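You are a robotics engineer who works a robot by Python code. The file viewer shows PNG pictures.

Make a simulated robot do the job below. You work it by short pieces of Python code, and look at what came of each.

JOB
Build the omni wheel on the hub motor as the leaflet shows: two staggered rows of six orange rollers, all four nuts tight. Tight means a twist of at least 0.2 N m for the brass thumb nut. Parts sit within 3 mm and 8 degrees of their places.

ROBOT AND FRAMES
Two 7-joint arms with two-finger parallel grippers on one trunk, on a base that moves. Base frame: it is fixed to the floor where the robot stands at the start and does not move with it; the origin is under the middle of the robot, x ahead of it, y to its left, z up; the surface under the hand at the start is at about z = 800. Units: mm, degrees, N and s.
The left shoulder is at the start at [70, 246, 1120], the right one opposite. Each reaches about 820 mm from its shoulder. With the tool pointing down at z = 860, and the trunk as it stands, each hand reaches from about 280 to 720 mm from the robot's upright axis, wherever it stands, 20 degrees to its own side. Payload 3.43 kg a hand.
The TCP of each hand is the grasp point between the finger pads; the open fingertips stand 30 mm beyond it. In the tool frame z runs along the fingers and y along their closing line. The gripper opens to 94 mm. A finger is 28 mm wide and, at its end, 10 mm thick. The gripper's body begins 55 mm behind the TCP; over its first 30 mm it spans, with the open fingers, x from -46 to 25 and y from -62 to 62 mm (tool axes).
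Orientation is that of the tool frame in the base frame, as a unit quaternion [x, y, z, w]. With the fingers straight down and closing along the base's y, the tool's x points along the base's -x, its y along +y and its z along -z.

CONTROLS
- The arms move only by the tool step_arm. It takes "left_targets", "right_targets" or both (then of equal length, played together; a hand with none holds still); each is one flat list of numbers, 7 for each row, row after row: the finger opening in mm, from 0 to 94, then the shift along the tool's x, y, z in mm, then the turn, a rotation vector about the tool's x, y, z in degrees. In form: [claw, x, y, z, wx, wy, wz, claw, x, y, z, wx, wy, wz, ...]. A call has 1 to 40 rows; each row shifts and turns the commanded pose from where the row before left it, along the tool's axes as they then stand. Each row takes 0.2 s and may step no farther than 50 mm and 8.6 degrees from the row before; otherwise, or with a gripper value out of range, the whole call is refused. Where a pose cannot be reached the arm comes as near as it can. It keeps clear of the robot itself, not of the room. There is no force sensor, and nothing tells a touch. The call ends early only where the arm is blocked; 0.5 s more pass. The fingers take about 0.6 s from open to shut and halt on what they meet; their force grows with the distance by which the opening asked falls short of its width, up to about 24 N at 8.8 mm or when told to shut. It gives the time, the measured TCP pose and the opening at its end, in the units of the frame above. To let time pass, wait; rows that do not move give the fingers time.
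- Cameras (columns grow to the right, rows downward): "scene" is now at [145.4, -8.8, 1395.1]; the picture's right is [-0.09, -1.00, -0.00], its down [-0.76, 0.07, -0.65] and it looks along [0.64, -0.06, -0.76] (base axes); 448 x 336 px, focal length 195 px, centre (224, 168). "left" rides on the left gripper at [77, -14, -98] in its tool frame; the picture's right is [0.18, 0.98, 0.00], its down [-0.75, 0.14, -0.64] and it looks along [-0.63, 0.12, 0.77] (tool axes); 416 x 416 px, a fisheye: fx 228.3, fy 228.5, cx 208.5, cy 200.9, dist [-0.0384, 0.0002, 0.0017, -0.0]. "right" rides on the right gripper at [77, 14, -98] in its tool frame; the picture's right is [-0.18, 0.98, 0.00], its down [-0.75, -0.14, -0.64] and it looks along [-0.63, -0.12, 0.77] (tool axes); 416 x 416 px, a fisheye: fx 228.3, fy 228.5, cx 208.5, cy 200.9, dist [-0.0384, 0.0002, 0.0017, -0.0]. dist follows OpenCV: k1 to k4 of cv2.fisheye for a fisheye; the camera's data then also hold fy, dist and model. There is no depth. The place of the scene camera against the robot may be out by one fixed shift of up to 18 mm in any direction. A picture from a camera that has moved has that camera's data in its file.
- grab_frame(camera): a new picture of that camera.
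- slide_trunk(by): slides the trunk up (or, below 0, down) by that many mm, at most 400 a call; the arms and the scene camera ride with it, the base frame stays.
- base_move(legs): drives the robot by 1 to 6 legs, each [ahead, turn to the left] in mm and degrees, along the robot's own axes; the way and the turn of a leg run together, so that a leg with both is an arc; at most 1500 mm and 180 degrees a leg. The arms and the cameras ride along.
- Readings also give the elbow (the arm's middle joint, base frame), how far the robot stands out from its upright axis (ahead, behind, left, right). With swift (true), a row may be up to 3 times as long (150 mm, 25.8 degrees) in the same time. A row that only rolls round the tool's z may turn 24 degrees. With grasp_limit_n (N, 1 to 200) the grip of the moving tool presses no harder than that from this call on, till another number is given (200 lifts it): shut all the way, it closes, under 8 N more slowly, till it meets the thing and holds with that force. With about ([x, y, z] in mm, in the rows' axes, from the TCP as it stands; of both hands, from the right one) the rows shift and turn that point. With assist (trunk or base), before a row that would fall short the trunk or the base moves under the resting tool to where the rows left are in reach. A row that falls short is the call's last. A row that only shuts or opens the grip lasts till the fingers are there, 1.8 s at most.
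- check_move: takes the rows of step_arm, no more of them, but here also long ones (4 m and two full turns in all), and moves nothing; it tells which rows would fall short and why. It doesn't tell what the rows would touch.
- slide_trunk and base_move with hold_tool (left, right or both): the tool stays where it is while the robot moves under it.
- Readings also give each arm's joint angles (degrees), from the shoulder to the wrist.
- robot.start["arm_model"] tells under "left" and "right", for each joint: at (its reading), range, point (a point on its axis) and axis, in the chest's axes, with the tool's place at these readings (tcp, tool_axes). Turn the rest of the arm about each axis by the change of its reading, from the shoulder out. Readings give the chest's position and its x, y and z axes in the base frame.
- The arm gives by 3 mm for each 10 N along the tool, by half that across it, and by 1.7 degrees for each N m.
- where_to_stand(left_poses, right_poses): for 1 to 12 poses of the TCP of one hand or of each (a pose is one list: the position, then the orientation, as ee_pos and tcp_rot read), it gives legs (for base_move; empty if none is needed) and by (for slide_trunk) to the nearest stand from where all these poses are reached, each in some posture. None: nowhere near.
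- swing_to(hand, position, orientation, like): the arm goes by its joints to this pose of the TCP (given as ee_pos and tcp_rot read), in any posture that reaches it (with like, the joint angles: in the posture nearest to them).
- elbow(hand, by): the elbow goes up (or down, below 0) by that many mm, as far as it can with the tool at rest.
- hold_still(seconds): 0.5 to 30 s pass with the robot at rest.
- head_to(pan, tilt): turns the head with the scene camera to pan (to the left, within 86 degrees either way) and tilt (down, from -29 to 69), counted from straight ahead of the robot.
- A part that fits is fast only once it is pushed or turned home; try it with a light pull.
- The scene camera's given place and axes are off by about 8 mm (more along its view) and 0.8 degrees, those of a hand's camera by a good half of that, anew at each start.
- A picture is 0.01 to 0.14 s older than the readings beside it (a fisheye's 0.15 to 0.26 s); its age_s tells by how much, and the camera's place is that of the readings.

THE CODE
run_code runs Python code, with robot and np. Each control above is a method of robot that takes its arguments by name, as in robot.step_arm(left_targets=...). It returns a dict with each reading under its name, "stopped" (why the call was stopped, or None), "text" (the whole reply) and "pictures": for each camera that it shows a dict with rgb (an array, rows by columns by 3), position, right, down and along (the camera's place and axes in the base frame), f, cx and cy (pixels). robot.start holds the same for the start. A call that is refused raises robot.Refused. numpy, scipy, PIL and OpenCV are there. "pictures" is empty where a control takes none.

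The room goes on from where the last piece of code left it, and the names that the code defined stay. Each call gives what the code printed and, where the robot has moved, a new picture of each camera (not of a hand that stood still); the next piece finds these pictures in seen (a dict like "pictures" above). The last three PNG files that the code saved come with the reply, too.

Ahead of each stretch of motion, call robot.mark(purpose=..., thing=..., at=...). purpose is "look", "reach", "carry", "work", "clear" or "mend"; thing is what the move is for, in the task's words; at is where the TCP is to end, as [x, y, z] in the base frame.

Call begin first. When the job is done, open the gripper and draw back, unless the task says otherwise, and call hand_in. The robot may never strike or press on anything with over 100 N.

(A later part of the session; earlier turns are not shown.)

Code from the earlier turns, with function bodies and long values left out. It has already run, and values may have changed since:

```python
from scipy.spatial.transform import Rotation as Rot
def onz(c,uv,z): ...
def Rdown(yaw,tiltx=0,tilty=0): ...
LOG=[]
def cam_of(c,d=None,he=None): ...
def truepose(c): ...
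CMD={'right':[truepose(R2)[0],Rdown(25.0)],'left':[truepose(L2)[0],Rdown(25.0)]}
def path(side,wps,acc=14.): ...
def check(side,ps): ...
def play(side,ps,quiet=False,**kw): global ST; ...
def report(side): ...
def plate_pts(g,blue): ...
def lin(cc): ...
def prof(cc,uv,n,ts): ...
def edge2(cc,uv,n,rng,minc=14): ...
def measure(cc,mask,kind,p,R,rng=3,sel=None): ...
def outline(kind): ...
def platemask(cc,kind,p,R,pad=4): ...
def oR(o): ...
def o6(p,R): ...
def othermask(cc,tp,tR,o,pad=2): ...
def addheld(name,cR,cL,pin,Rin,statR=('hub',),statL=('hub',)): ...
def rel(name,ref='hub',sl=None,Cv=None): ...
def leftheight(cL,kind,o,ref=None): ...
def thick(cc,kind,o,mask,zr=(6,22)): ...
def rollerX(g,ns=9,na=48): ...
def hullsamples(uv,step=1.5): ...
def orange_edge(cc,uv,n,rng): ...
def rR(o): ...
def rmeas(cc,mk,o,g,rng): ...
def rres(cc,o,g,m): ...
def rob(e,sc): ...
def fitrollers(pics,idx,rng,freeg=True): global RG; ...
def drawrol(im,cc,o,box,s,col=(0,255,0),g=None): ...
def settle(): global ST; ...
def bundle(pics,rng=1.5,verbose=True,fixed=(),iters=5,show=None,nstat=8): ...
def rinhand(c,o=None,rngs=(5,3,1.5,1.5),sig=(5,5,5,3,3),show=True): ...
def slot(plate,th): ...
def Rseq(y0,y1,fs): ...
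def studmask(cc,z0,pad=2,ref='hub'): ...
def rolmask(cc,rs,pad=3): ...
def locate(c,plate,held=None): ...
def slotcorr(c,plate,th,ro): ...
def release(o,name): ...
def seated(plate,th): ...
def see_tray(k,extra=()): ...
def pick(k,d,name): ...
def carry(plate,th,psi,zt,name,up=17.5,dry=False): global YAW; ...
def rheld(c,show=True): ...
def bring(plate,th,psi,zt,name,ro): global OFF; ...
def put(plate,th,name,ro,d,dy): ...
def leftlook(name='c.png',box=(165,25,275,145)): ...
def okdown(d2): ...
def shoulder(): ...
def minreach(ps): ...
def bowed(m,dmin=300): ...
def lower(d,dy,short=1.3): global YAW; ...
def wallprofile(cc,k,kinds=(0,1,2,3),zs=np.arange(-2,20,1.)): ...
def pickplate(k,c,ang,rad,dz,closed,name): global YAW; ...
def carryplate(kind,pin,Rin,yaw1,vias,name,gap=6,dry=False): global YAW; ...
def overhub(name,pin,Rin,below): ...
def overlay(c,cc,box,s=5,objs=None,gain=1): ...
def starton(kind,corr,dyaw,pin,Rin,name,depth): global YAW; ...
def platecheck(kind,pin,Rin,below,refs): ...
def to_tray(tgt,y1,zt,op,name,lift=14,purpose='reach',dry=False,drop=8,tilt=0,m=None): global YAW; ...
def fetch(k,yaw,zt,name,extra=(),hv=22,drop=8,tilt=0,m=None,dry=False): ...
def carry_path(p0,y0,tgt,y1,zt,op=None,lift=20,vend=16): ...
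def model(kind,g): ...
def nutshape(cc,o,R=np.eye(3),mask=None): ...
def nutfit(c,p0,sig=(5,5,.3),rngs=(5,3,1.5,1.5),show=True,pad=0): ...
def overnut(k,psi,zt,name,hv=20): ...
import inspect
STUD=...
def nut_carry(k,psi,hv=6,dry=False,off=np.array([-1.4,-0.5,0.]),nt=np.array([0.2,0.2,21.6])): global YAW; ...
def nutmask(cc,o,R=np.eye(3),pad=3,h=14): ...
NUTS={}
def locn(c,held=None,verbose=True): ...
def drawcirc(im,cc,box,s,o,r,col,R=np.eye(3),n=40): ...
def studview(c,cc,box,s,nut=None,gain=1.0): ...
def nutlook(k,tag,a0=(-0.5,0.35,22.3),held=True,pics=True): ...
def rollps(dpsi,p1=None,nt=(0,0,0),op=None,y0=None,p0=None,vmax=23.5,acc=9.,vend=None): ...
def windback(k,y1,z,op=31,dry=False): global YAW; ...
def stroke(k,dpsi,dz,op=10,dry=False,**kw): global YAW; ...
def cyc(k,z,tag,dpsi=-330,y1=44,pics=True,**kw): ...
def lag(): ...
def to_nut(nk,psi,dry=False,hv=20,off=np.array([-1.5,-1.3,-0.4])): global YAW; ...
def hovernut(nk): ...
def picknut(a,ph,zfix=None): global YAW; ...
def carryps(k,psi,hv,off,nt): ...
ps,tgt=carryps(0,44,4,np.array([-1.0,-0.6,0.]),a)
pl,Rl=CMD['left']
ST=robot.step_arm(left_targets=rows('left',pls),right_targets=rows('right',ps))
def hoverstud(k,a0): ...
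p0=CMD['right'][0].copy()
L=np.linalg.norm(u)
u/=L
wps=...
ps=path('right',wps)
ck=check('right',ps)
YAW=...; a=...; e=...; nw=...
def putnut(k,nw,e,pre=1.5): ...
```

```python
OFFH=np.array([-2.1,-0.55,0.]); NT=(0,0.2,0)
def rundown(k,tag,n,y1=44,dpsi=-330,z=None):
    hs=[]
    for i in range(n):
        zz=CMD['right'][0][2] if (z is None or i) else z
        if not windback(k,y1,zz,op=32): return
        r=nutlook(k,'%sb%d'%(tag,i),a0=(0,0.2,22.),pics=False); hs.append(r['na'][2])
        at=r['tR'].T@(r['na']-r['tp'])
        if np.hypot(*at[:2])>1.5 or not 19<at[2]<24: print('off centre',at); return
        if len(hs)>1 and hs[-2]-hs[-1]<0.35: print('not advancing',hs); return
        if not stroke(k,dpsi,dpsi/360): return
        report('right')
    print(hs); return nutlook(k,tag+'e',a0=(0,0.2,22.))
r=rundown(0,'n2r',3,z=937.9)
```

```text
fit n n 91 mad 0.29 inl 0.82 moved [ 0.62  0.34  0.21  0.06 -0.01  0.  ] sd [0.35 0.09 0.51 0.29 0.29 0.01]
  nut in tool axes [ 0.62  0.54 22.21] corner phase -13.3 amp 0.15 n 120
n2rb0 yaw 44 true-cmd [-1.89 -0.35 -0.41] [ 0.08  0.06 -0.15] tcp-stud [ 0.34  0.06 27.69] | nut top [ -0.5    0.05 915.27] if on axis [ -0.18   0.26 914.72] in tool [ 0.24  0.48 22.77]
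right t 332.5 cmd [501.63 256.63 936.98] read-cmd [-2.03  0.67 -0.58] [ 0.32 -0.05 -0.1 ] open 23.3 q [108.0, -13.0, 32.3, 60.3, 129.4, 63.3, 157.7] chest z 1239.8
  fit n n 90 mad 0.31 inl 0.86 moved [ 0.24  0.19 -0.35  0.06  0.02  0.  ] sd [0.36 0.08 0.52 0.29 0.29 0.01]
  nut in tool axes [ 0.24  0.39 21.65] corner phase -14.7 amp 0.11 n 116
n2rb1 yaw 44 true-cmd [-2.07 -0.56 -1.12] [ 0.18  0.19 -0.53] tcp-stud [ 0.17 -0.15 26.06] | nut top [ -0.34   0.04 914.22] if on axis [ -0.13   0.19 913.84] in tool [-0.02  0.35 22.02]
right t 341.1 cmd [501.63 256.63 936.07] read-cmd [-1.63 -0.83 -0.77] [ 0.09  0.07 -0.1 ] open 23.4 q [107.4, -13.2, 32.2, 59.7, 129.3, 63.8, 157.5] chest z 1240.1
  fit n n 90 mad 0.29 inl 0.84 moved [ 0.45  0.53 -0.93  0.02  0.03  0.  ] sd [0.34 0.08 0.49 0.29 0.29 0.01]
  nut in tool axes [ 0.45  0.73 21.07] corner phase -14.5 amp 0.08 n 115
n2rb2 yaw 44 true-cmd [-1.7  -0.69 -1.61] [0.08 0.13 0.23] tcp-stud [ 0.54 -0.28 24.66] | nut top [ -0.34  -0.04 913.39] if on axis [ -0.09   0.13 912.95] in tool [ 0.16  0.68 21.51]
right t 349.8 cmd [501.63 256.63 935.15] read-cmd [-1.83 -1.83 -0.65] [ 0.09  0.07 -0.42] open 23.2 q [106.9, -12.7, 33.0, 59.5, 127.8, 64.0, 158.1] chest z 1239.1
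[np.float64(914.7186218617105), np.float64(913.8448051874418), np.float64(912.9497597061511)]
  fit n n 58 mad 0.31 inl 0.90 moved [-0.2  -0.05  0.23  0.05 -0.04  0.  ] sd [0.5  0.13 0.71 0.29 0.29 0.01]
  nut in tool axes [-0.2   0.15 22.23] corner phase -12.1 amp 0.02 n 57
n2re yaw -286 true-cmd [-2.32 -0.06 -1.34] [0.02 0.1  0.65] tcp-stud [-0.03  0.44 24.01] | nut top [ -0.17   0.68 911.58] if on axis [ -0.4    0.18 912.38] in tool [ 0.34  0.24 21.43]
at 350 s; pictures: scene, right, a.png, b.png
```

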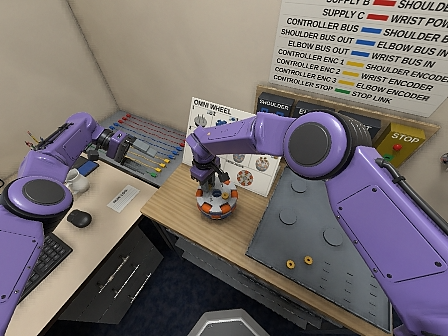

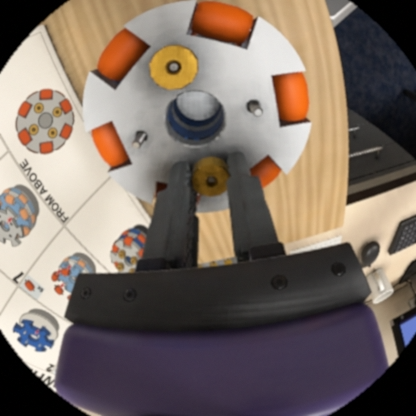

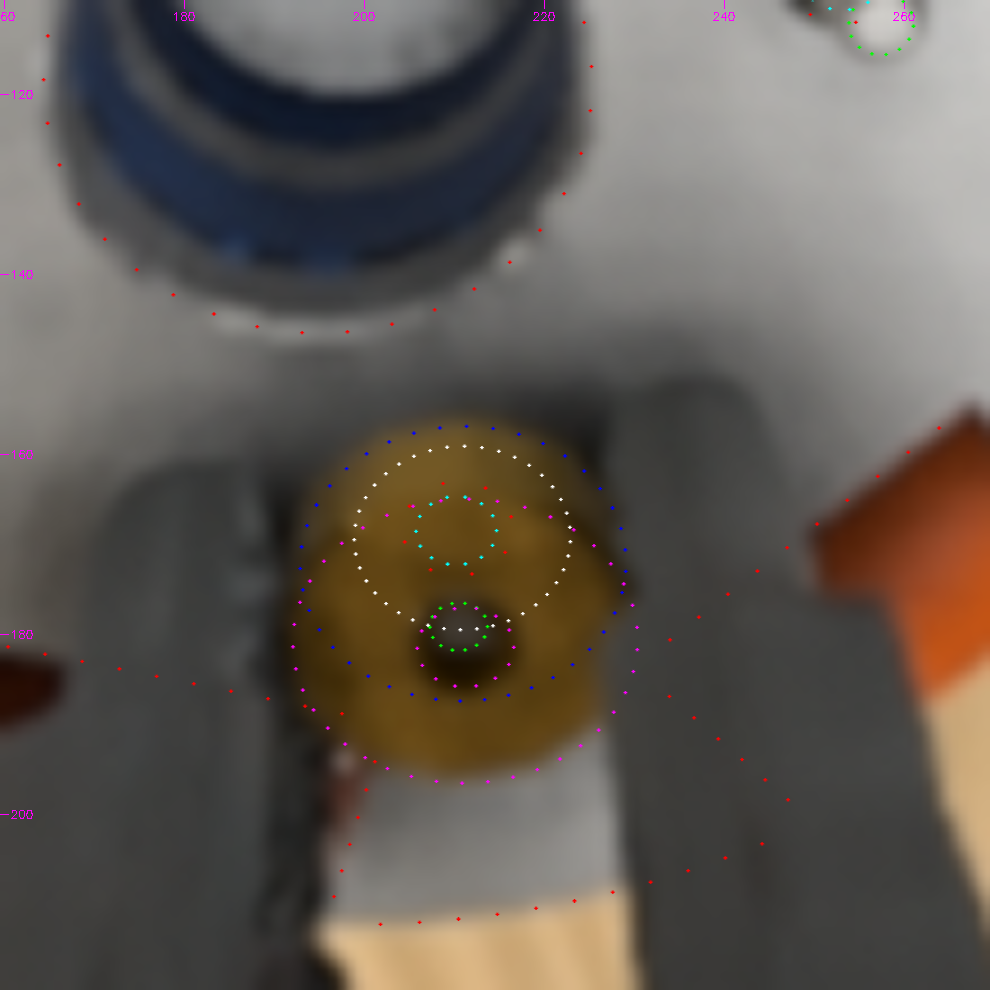

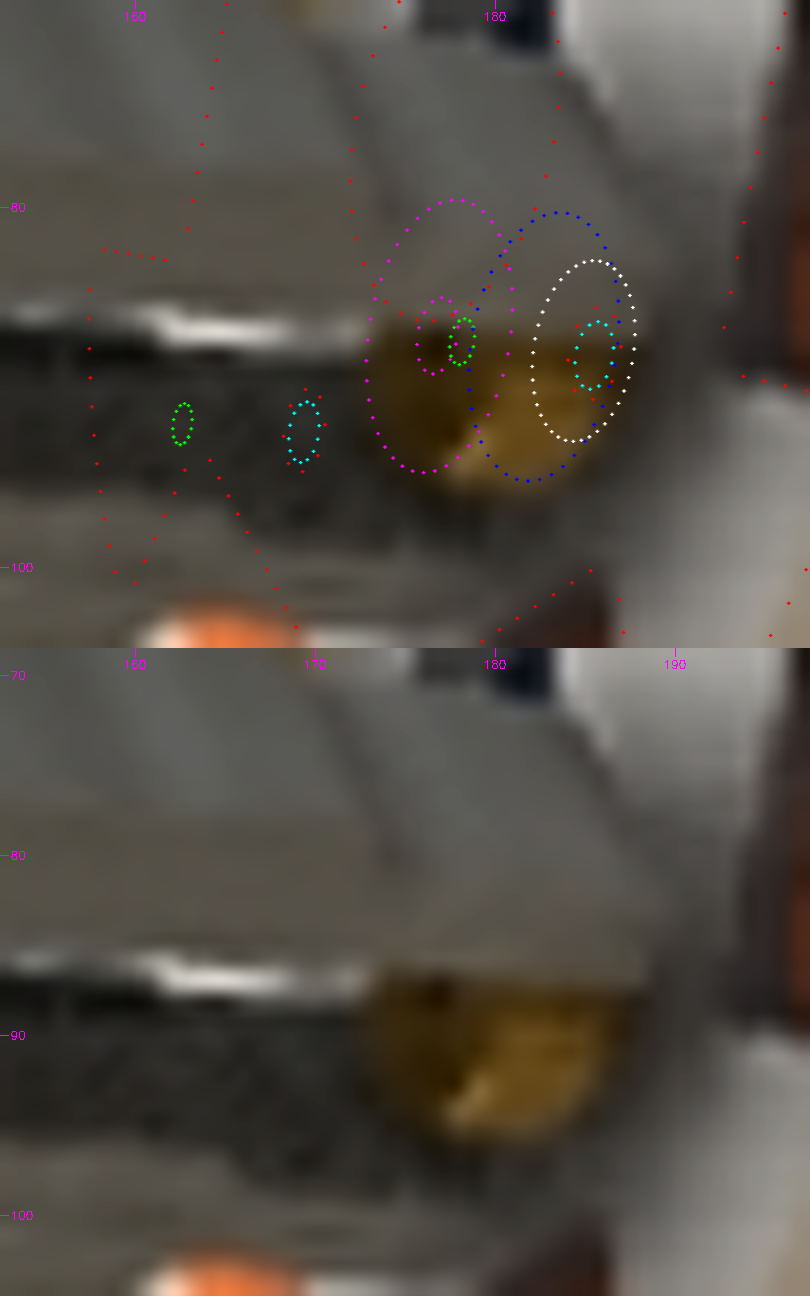

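```python
def finish(k,tag,y1=44,dpsi=-330,dz=-0.4):
    windback(k,y1,CMD['right'][0][2],op=32); rb=nutlook(k,tag+'fb',a0=(0,0.2,22.),pics=False)
    stroke(k,dpsi,dz,vend=6); print('lag at the end %.2f'%lag()); report('right')
    return rb,nutlook(k,tag+'f',a0=(0,0.2,22.))
rb,r=finish(0,'n2')
```

```text
fit n n 91 mad 0.31 inl 0.79 moved [ 0.91 -0.04 -1.21  0.02 -0.11 -0.  ] sd [0.36 0.09 0.51 0.29 0.29 0.01]
  nut in tool axes [ 0.91  0.16 20.79] corner phase -14.3 amp 0.16 n 119
n2fb yaw 44 true-cmd [-2.05  0.06 -1.8 ] [ 0.09  0.08 -0.17] tcp-stud [ 0.19  0.47 23.55] | nut top [ -0.61  -0.01 912.56] if on axis [ -0.19   0.27 911.82] in tool [ 0.41  0.08 21.52]
lag at the end 0.31
right t 358.4 cmd [501.63 256.63 934.75] read-cmd [-2.03 -1.83 -0.95] [ 0.   -0.    0.31] open 23.7 q [106.7, -12.4, 33.6, 59.6, 126.8, 64.2, 157.8] chest z 1238.7
  fit n n 60 mad 0.39 inl 0.73 moved [ 0.21 -0.12 -1.07 -0.01 -0.03  0.  ] sd [0.55 0.13 0.76 0.29 0.29 0.01]
  nut in tool axes [ 0.21  0.08 20.93] corner phase -2.1 amp 0.16 n 60
n2f yaw -286 true-cmd [-2.57 -0.12 -1.81] [-0.02  0.03  1.24] tcp-stud [-0.28  0.37 23.14] | nut top [ -0.43   0.18 912.01] if on axis [ -0.42   0.19 912.  ] in tool [ 0.2   0.08 20.95]
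at 358 s; pictures: scene, a.png, b.png
```

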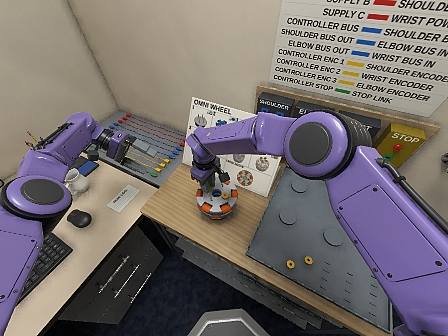

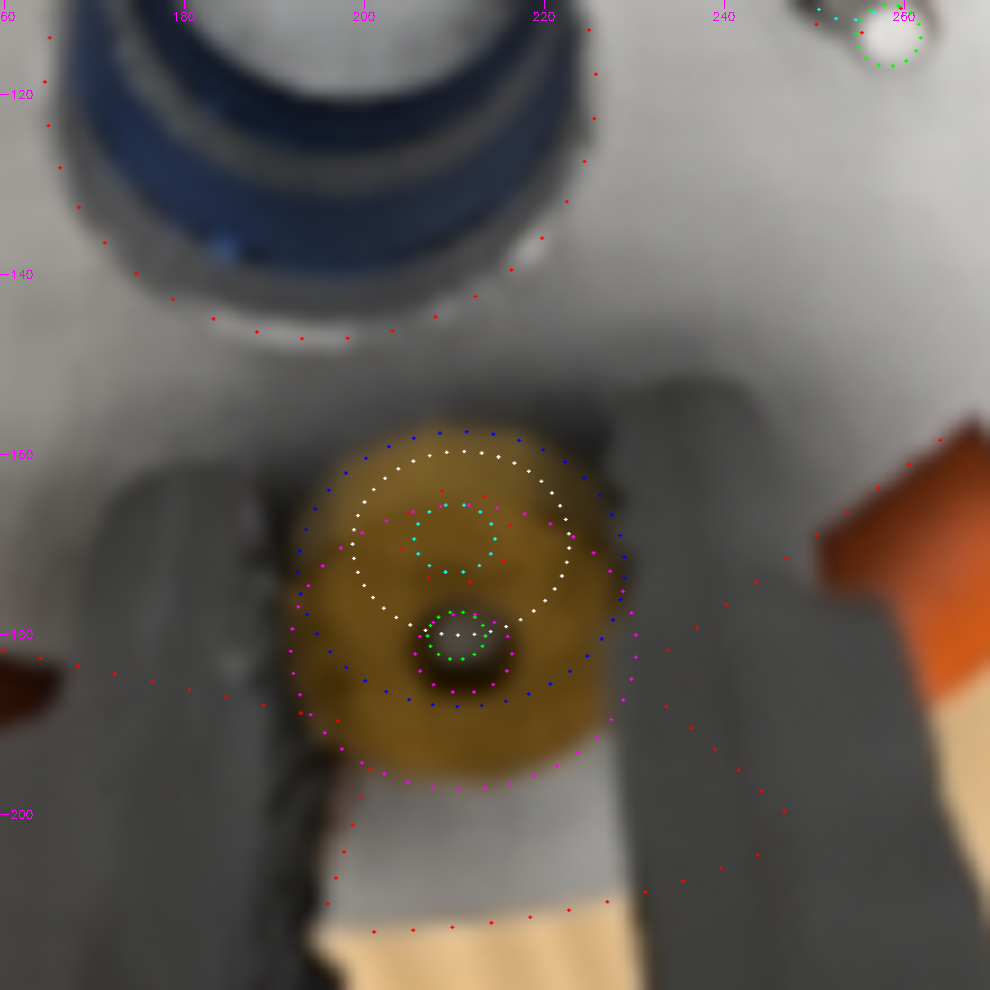

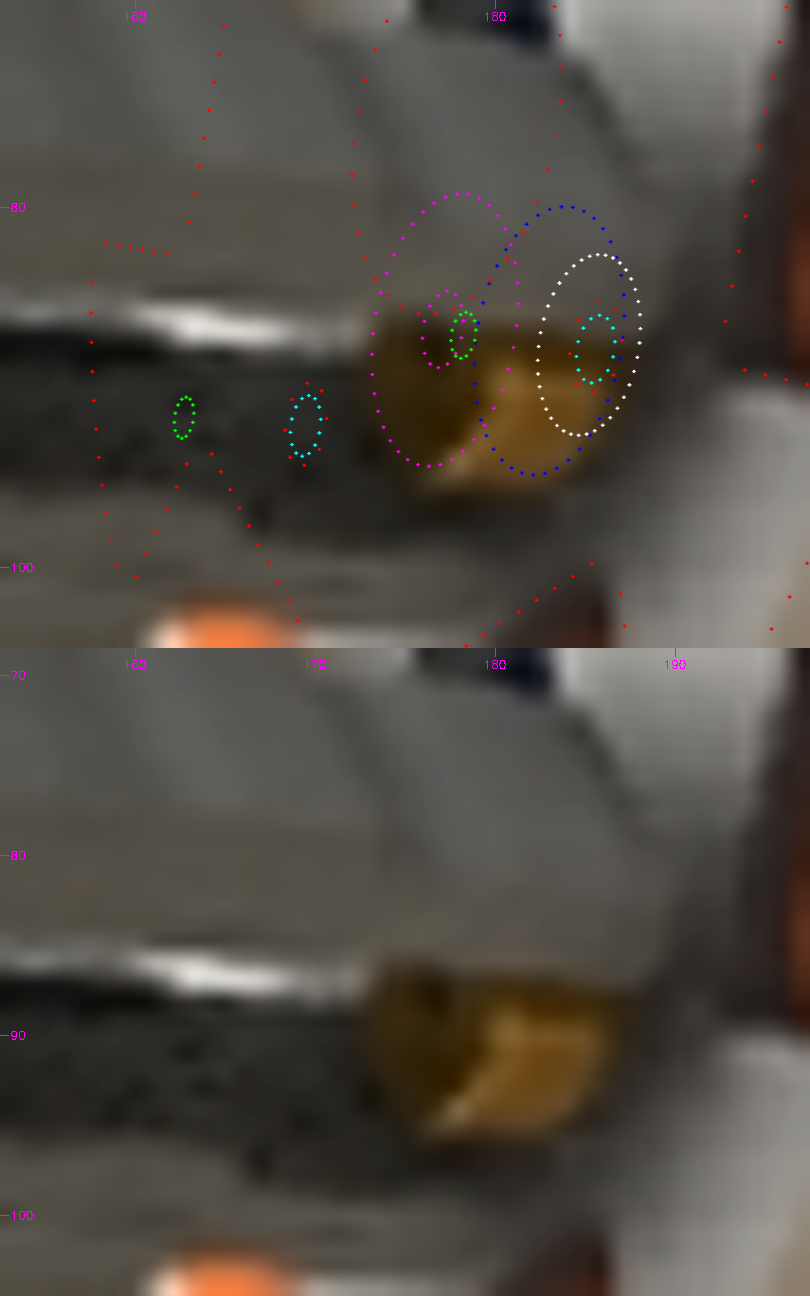

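```python
release(34,'brass thumb nut'); settle(); r=nutlook(0,'n2free',a0=(0.2,0.1,21.),pics=False); NUTS[0]=np.r_[STUD[0][:2],911.9]
print('phase before',rb['ph'],'after',r['ph'])
if abs((r['ph']-rb['ph']+15)%30-15)>5:
    if to_nut('n1',-112.5): a,ph=hovernut('n1')
```

```text
fit n n 87 mad 0.34 inl 0.85 moved [ 0.79  0.15 -1.33 -0.04  0.01  0.  ] sd [0.36 0.08 0.51 0.29 0.29 0.01]
  nut in tool axes [ 0.99  0.25 19.67] corner phase 0.4 amp 0.15 n 113
n2free yaw -286 true-cmd [-2.43 -0.17 -1.97] [0.01 0.06 0.24] tcp-stud [-0.14  0.33 22.98] | nut top [ -0.67  -0.56 913.11] if on axis [ -0.34   0.16 911.97] in tool [ 0.22  0.12 20.8 ]
phase before -14.250390976718725 after 0.4493248808191619
right t 366.7 cmd [371.55 -75.79 863.13] read-cmd [-2.45 -1.51 -0.83] [-0.1  -0.06 -0.34] open 34.9 q [122.7, 24.2, 11.6, 134.3, 56.1, 29.7, 54.6] chest z 1239.3
  fit n n 89 mad 0.42 inl 0.84 moved [ 0.35  0.75 -1.14 -0.07 -0.19 -0.  ] sd [0.3  0.08 0.49 0.29 0.29 0.01]
  nut in tool axes [ 1.03  0.84 40.24] corner phase 14.1 amp 0.14 n 120
prior true-cmd [-1.83 -1.82 -1.02] nut [370.88 -77.05 821.87] stored [370.05 -77.09 820.73  -5.1 ]
at 367 s; pictures: scene, right, a.png
```

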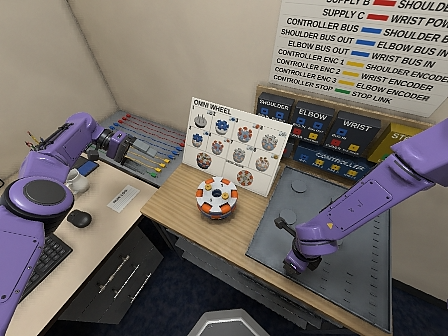

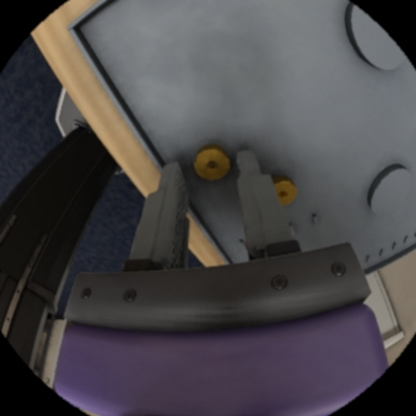

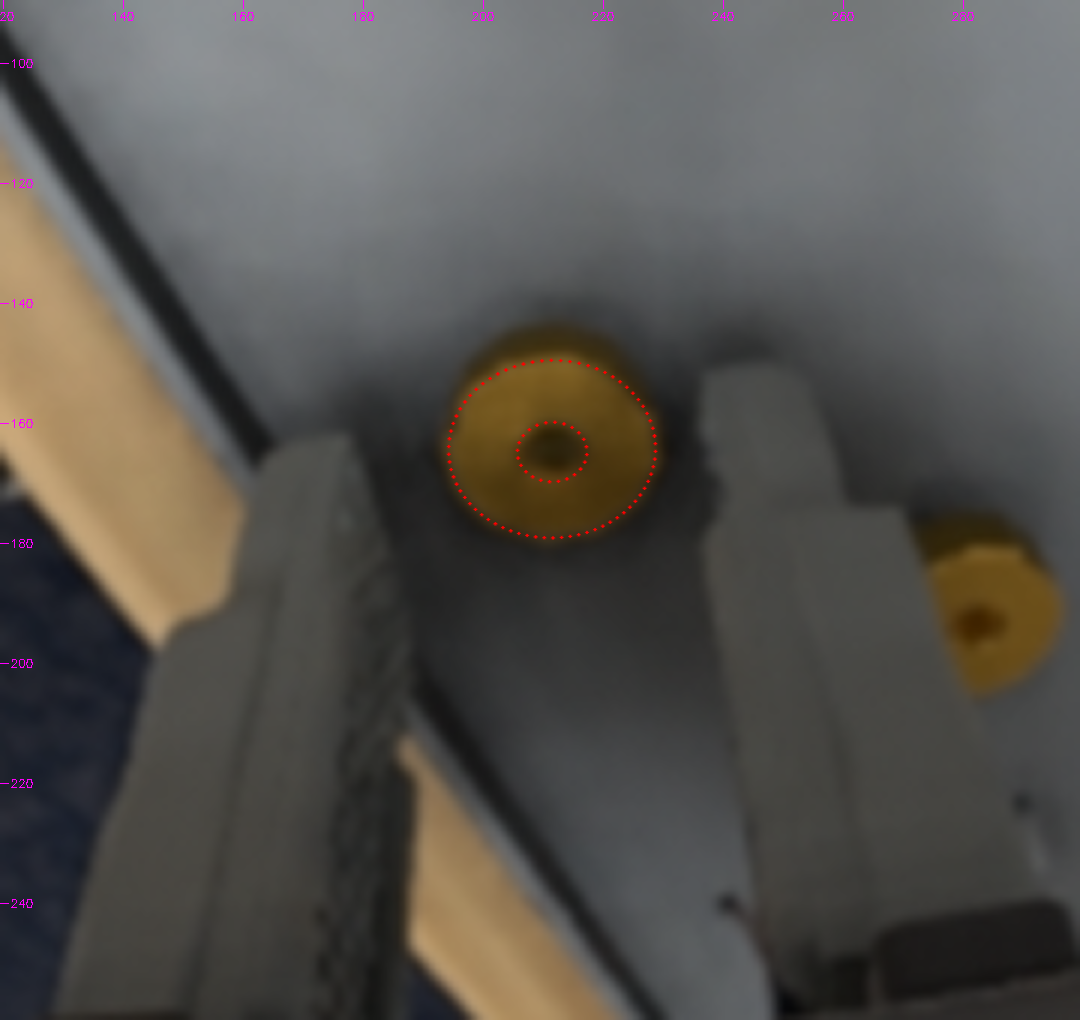

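```python
c=[x for x in LOG if x['tag']=='overn1'][-1]; cc=cam_of(c); tp,tR=truepose(c)
for z in (806,815):
    P=onz(cc,np.array([[133,113.],[165,163],[190,202],[228,256]]) if z==806 else np.array([[128,113.],[161,165],[188,206],[225,258]]),z)
    print(z,P[:,:2].round(1).tolist(),((P-tp)@tR)[:,:2].round(1).tolist())
```

```text
806 [[344.7, -17.7], [337.6, -63.5], [330.5, -105.6], [318.5, -191.0]] [[45.6, -46.3], [0.6, -35.1], [-40.9, -25.4], [-124.3, -3.3]]
815 [[346.1, -15.0], [338.5, -59.8], [331.5, -102.4], [319.8, -181.4]] [[48.6, -46.1], [4.4, -35.6], [-37.6, -25.7], [-114.9, -5.8]]
at 367 s; pictures: none, as the robot has not moved
```

```python
src=inspect.getsource(picknut).replace('zfix=None','zfix=None,op=None').replace('Rdown(psi),None,10,3','Rdown(psi),op,10,3'); exec(src)
a=picknut(a,ph,40.9,op=31); LEFTN=['n3']
def gonut(k,psi,off,a):
    global YAW
    ps,tgt=carryps(k,psi,4.5,np.array(off),a); ck=check('right',ps)
    if ck[1]!='every row is in reach': print(ck); return False
    robot.mark(purpose='carry',thing='brass thumb nut',at=np.round(tgt,1).tolist()); play('right',ps,quiet=True); YAW=psi; settle(); report('right'); return True
if 22.5<ST['right_opening']<24.5 and np.hypot(*a[:2])<1.5 and gonut(1,44,[-1.4,-0.6,-0.5],a*[0.5,1,1]):
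    a,nw,e=hoverstud(1,[0.0,0.3,22.1])
```

```text
right t 368.5 cmd [372.33 -75.44 844.23] read-cmd [-3.73 -1.46 -0.13] [-0.1  -0.06 -0.34] open 23.3 q [118.0, 24.8, 12.7, 131.7, 51.9, 30.9, 56.6] chest z 1239.3
  fit n n 60 mad 0.44 inl 0.65 moved [-0.25  0.05 -0.42 -0.04 -0.2  -0.  ] sd [0.31 0.11 0.43 0.29 0.29 0.01]
  nut in tool axes [-0.25  0.25 21.58] corner phase 4.5 amp 0.04 n 62
right t 375.1 cmd [458.68 227.9  951.38] read-cmd [-1.68 -0.8  -1.78] [ 0.19 -0.17 -0.21] open 23.3 q [109.2, 0.2, 47.7, 79.2, 104.3, 65.3, -155.3] chest z 1237.9
  fit n n 58 mad 0.44 inl 0.78 moved [-0.92 -0.25 -0.08  0.05 -0.07  0.  ] sd [0.22 0.11 0.29 0.3  0.29 0.01]
  nut in tool axes [-0.92  0.05 22.02] corner phase -6.3 amp 0.24 n 51
true-cmd (array([-2.39, -0.97, -1.43]), array([ 0.12, -0.05,  0.33])) nut top [456.92 227.65 927.93] off axis [-0.26  0.11]
at 375 s; pictures: scene, right, a.png
```

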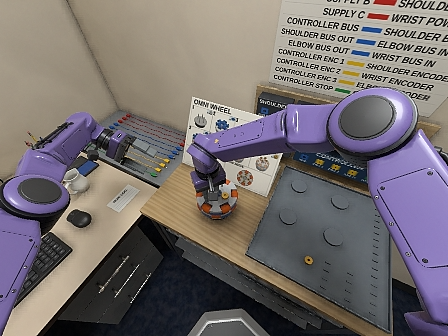

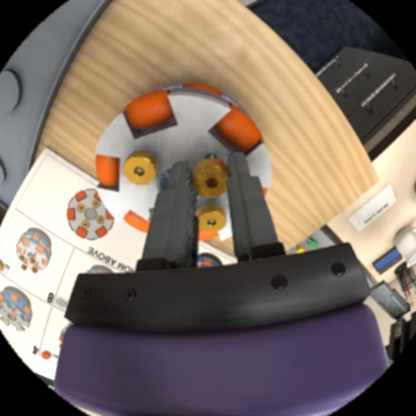

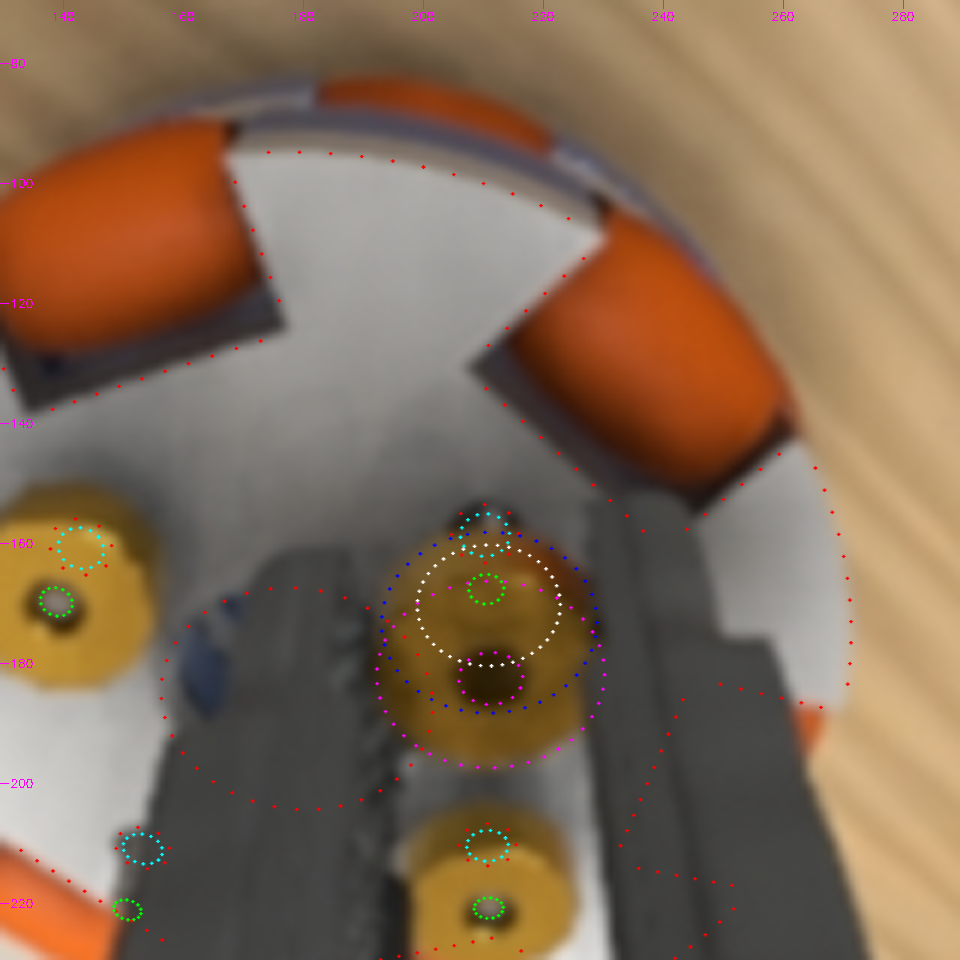

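```python
def startnut(k,tag,a,nw,e):
    global OFFH,NT
    putnut(k,nw,e); r0=nutlook(k,tag+'on',a0=a,pics=False); h0=r0['tp'][2]-a[2]; print('nut top',h0)
    if not 915.3<h0<917.3: print('not at the thread start'); return None
    NT=(a[0]*0.8,0.2,0); OFFH=np.r_[(STUD[k]-(CMD['right'][0]+CMD['right'][1].apply(NT)))[:2],0]; print('OFFH',OFFH)
    stroke(k,-330,-0.3,acc=9); report('right'); r=nutlook(k,tag+'s1',a0=a); print('went down',r0['tp'][2]-r['tp'][2]); return r
r=startnut(1,'n1',a,nw,e)
```

```text
right t 376.9 cmd [458.94 227.79 938.15] read-cmd [-1.94 -0.99  0.25] [ 0.09 -0.21 -0.21] open 23.3 q [108.1, -0.8, 46.5, 78.1, 105.2, 63.8, -155.2] chest z 1237.4
  fit n n 59 mad 0.33 inl 0.85 moved [ 0.39  0.03 -0.42  0.03 -0.02  0.  ] sd [0.52 0.13 0.72 0.29 0.29 0.01]
  nut in tool axes [-0.52  0.09 21.6 ] corner phase 7.6 amp 0.06 n 58
n1on yaw 44 true-cmd [-2.6  -0.67 -0.27] [ 0.03 -0.1   0.31] tcp-stud [-0.86 -0.45 28.08] | nut top [ -0.51  -0.01 916.28] if on axis [ -0.16   0.23 915.68] in tool [-0.94  0.02 22.2 ]
nut top 915.8579413445271
OFFH [-2.13 -0.88  0.  ]
right t 380.7 cmd [459.32 227.68 937.85] read-cmd [-1.62 -1.08 -1.45] [-0.23  0.11 -0.01] open 23.3 q [117.5, -13.3, 29.9, 77.8, 136.4, 52.6, 164.7] chest z 1238.4
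  fit n n 57 mad 0.27 inl 0.84 moved [ 0.77  0.11 -0.92  0.04 -0.09  0.  ] sd [0.57 0.13 0.78 0.29 0.29 0.01]
  nut in tool axes [-0.15  0.16 21.11] corner phase 7.4 amp 0.15 n 54
n1s1 yaw -286 true-cmd [-2.64 -0.58 -0.6 ] [-0.25  0.15  0.95] tcp-stud [-0.52 -0.46 27.45] | nut top [ -0.69  -0.37 916.14] if on axis [ -0.44   0.2  915.25] in tool [-0.76  0.06 22.  ]
went down 0.62864496806435
at 381 s; pictures: scene, right, a.png, b.png
```

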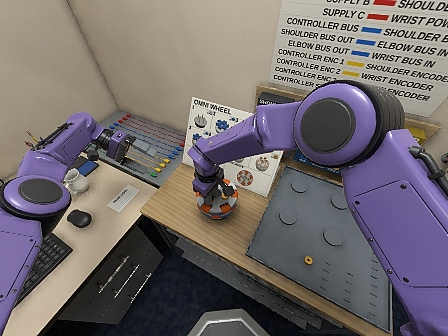

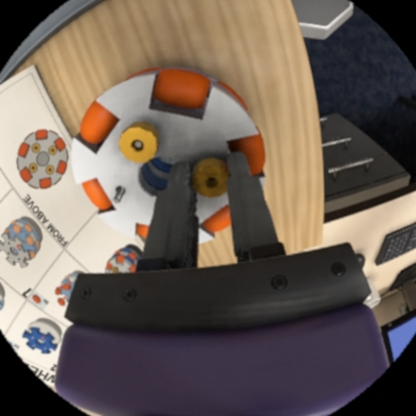

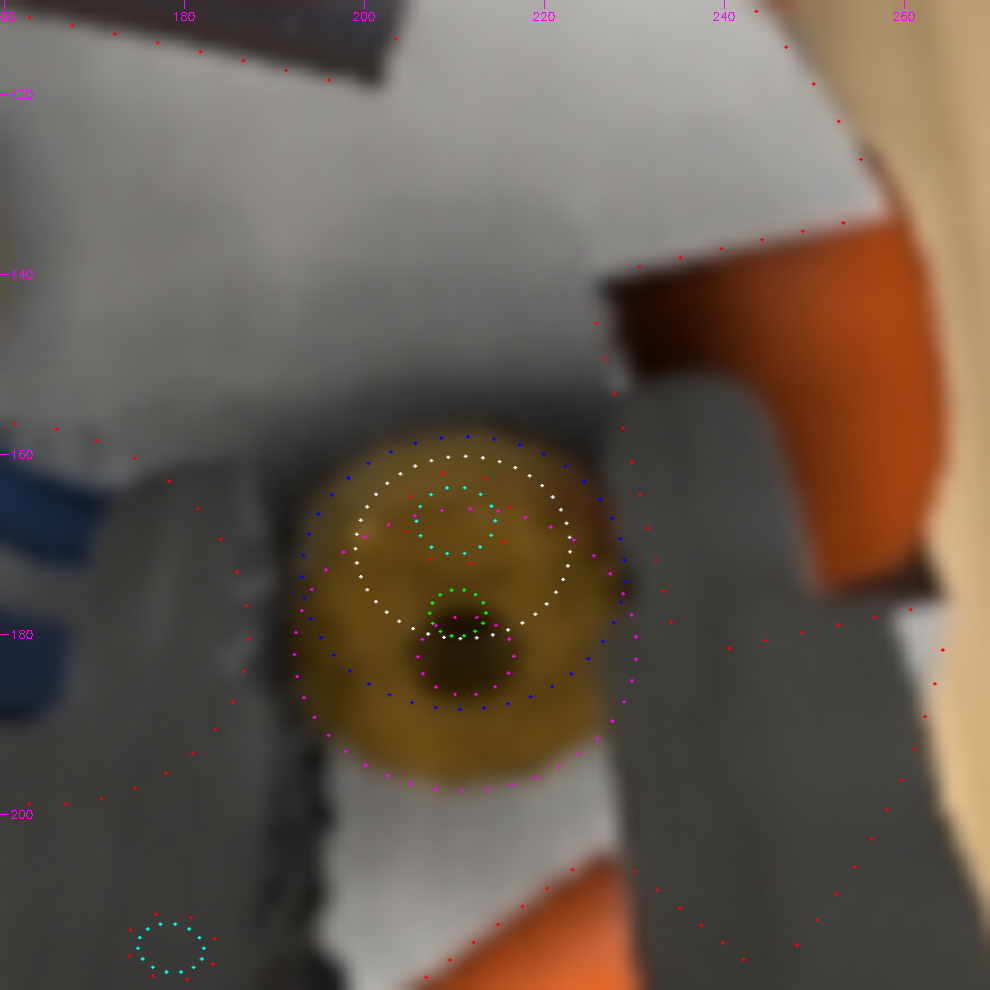

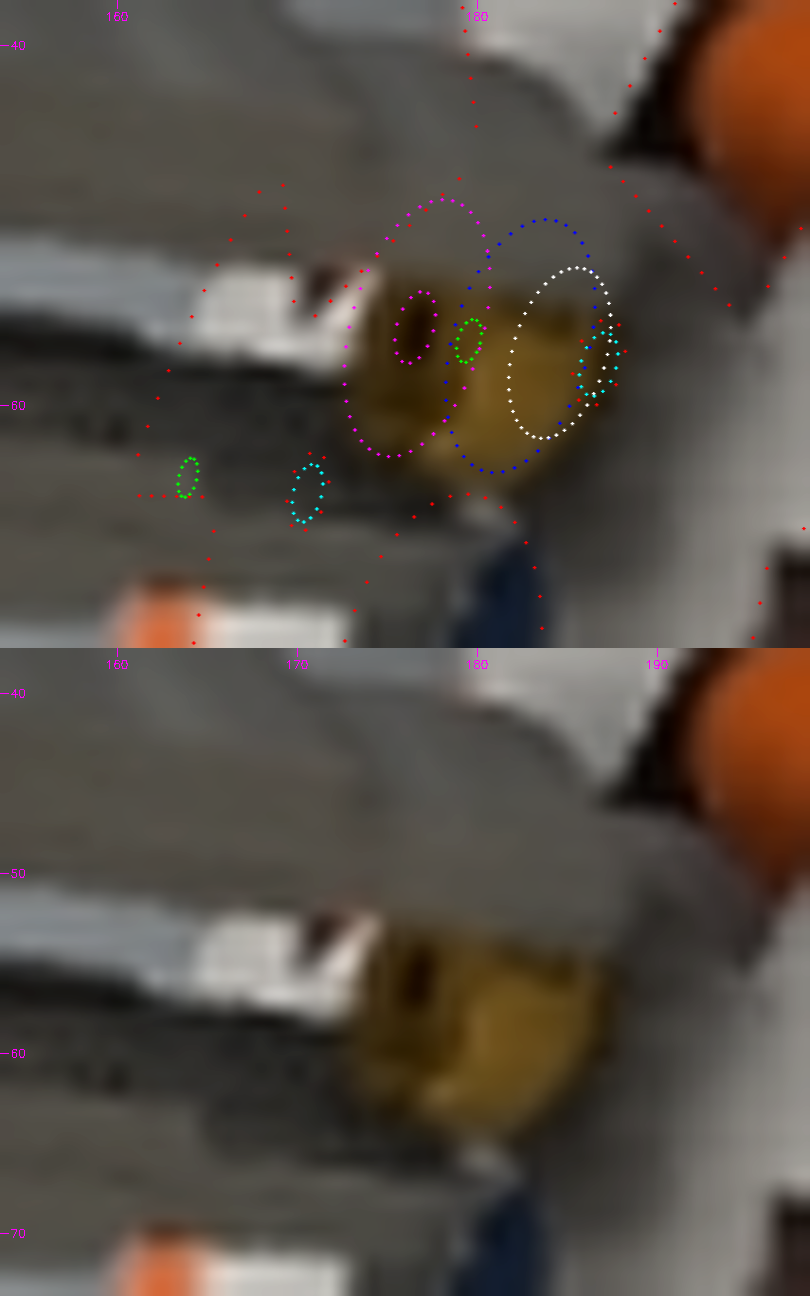

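```python
OFFH=np.array([-2.4,-0.7,0.]); NT=(0,0.2,0)
r=rundown(1,'n1r',3,z=938.0)
```

```text
fit n n 91 mad 0.25 inl 0.88 moved [ 0.99  0.75 -0.76  0.1  -0.03 -0.  ] sd [0.34 0.08 0.49 0.29 0.28 0.01]
  nut in tool axes [ 0.99  0.95 21.24] corner phase -13.2 amp 0.13 n 120
n1rb0 yaw 44 true-cmd [-1.74 -0.71 -1.45] [ 0.17  0.09 -0.16] tcp-stud [ 0.8  -0.16 26.75] | nut top [ -0.61  -0.1  915.31] if on axis [ -0.16   0.22 914.51] in tool [ 0.45  0.86 22.04]
right t 389.3 cmd [459.79 228.21 937.08] read-cmd [-1.99 -0.41 -2.48] [ 0.09  0.07 -0.42] open 23.2 q [116.1, -11.5, 32.1, 77.5, 132.0, 53.5, 167.1] chest z 1238.4
  fit n n 90 mad 0.21 inl 0.86 moved [ 0.69  0.49 -1.19  0.02 -0.08 -0.  ] sd [0.33 0.08 0.48 0.29 0.28 0.01]
  nut in tool axes [ 0.69  0.69 20.81] corner phase -13.9 amp 0.03 n 119
n1rb1 yaw 44 true-cmd [-1.79 -0.52 -2.44] [ 0.23  0.   -0.19] tcp-stud [ 0.74  0.03 24.84] | nut top [ -0.23   0.14 913.84] if on axis [ -0.14   0.2  913.68] in tool [ 0.58  0.67 20.96]
right t 397.9 cmd [459.79 228.21 936.17] read-cmd [-1.99  0.09 -1.47] [ 0.18  0.14 -0.01] open 23.2 q [115.8, -11.2, 32.3, 77.4, 131.4, 53.6, 166.8] chest z 1238.5
  fit n n 91 mad 0.28 inl 0.88 moved [ 0.5   0.45 -1.1   0.03 -0.08 -0.  ] sd [0.34 0.08 0.48 0.29 0.28 0.01]
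  nut in tool axes [ 0.5   0.65 20.9 ] corner phase -13.2 amp 0.07 n 118
n1rb2 yaw 44 true-cmd [-1.89 -0.54 -2.32] [ 0.01  0.05 -0.26] tcp-stud [ 0.65  0.01 24.05] | nut top [ -0.18   0.15 912.94] if on axis [ -0.13   0.18 912.85] in tool [ 0.43  0.64 21.  ]
right t 406.5 cmd [459.79 228.21 935.25] read-cmd [-1.39 -1.01 -2.25] [ 0.16 -0.02 -0.01] open 23.4 q [115.1, -10.6, 33.0, 77.5, 129.5, 53.6, 167.9] chest z 1239.8
[np.float64(914.5071023251134), np.float64(913.6806155199673), np.float64(912.8486992587307)]
  fit n n 53 mad 0.40 inl 0.87 moved [ 0.58 -0.46 -1.41 -0.02 -0.07 -0.  ] sd [0.51 0.12 0.72 0.29 0.29 0.01]
  nut in tool axes [ 0.58 -0.26 20.59] corner phase -15.0 amp 0.21 n 48
n1re yaw -286 true-cmd [-2.74  0.29 -2.35] [ 0.15 -0.01  1.26] tcp-stud [-0.15  0.94 23.1 ] | nut top [ -0.05   0.36 912.31] if on axis [ -0.17   0.08 912.76] in tool [ 0.89 -0.21 20.14]
at 406 s; pictures: scene, right, a.png, b.png
```

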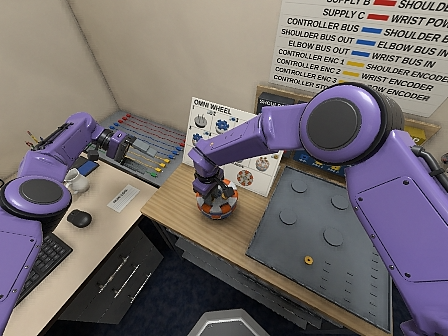

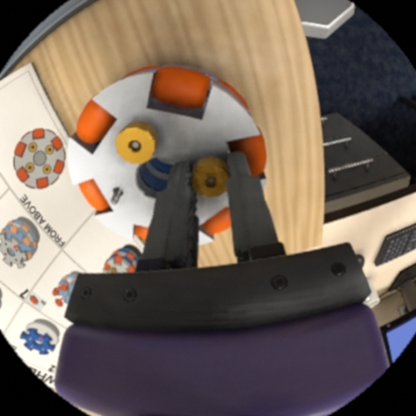

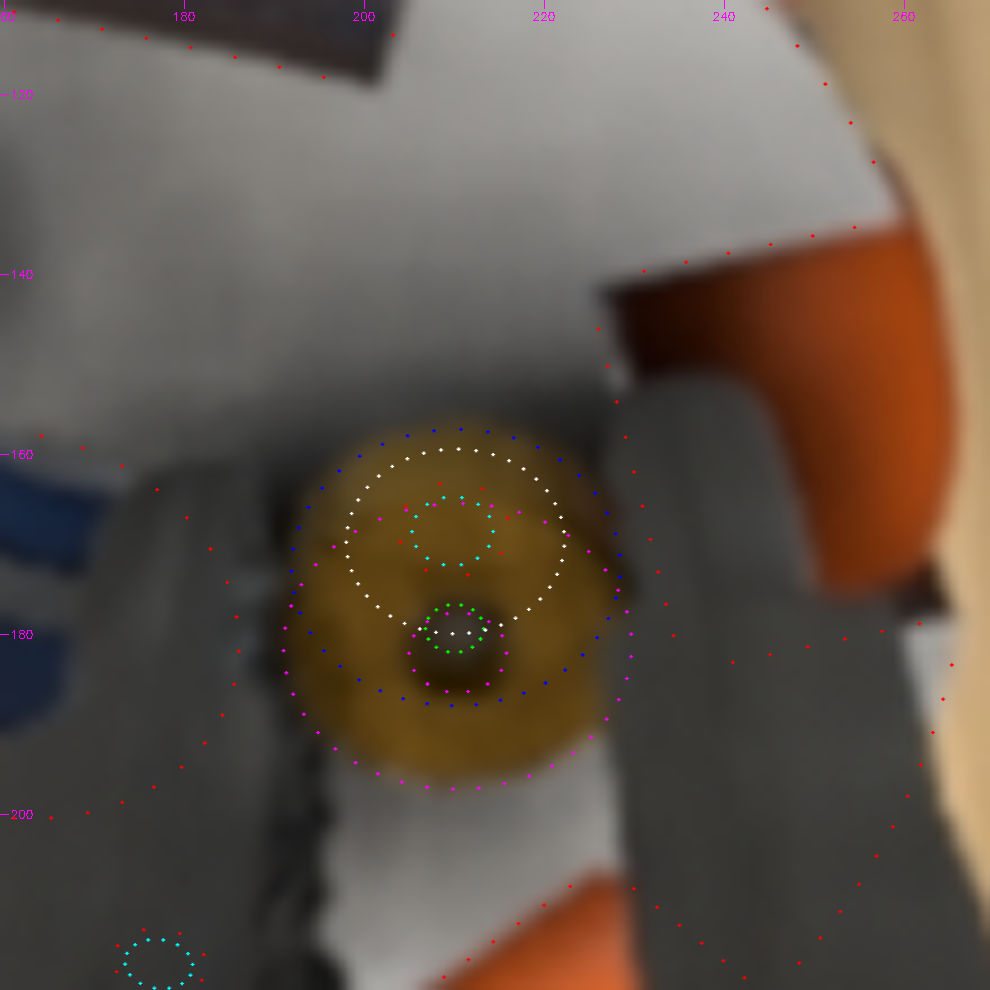

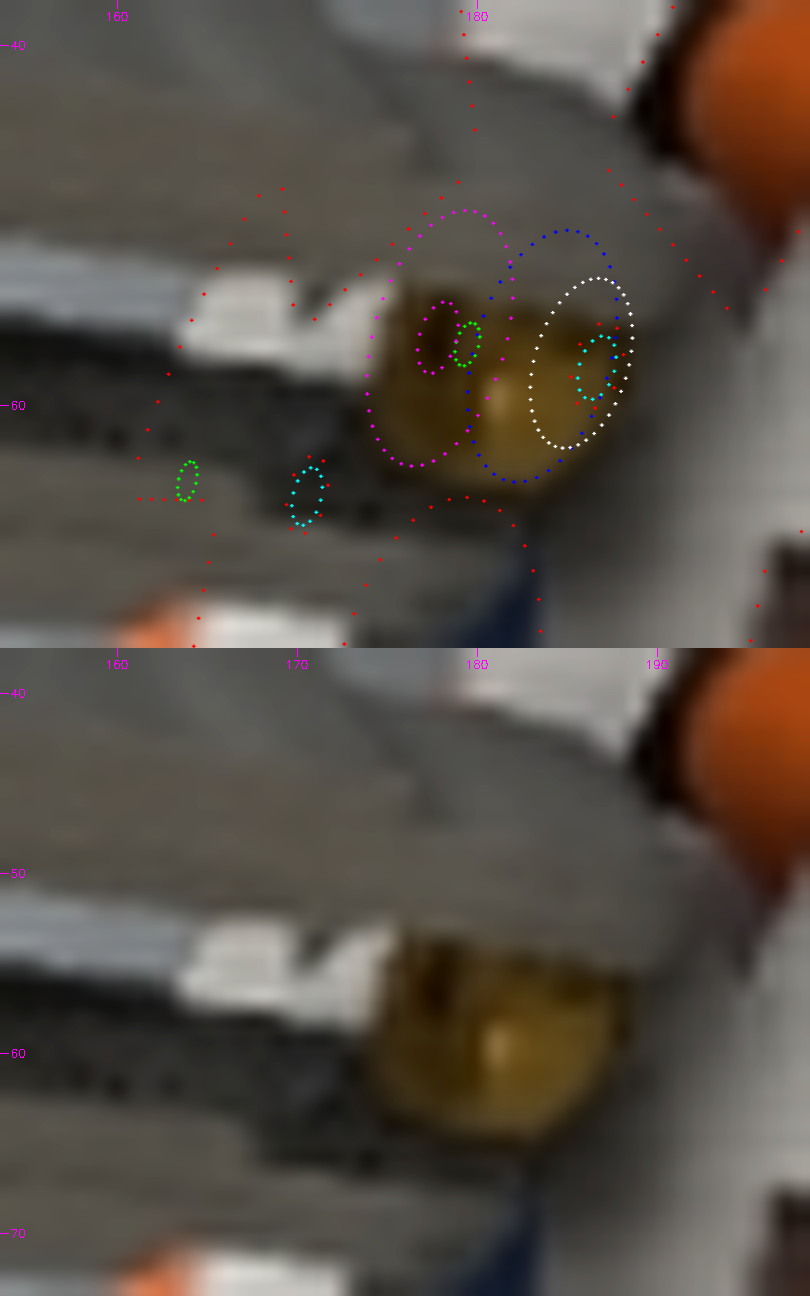

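```python
OFFH=np.array([-2.1,-0.5,0.])
def finish(k,tag,y1=44,dpsi=-330,dz=-0.4,up=0):
    windback(k,y1,CMD['right'][0][2]+up,op=32); rb=nutlook(k,tag+'fb',a0=(0,0.2,22.),pics=False)
    stroke(k,dpsi,dz,vend=6); print('lag at the end %.2f'%lag()); report('right')
    return rb,nutlook(k,tag+'f',a0=(0,0.2,21.))
rb,r=finish(1,'n1',up=0.6)
```

```text
fit n n 91 mad 0.31 inl 0.84 moved [ 0.6   0.34 -2.11  0.02 -0.08 -0.  ] sd [0.35 0.08 0.49 0.29 0.29 0.01]
  nut in tool axes [ 0.6   0.54 19.89] corner phase 13.9 amp 0.10 n 120
n1fb yaw 44 true-cmd [-1.61 -0.26 -3.92] [0.12 0.09 0.04] tcp-stud [ 0.63  0.1  22.13] | nut top [ -0.21   0.11 912.04] if on axis [ -0.12   0.17 911.89] in tool [ 0.49  0.52 20.04]
lag at the end -0.10
right t 415.1 cmd [459.49 228.01 935.45] read-cmd [-2.69 -0.31 -3.35] [ 0.09  0.07 -0.1 ] open 23.5 q [114.9, -10.4, 33.4, 77.3, 128.9, 54.3, 168.0] chest z 1239.1
  fit n n 53 mad 0.40 inl 0.89 moved [ 1.39 -0.25 -1.94 -0.02 -0.09  0.  ] sd [0.48 0.12 0.68 0.29 0.29 0.01]
  nut in tool axes [ 1.39 -0.05 19.06] corner phase 4.2 amp 0.11 n 48
n1f yaw -286 true-cmd [-2.34  0.48 -3.69] [-0.01  0.2   0.71] tcp-stud [-0.05  0.92 21.96] | nut top [ -0.43  -0.43 912.7 ] if on axis [ -0.19   0.09 911.88] in tool [ 0.82 -0.15 19.88]
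at 415 s; pictures: scene, a.png, b.png
```

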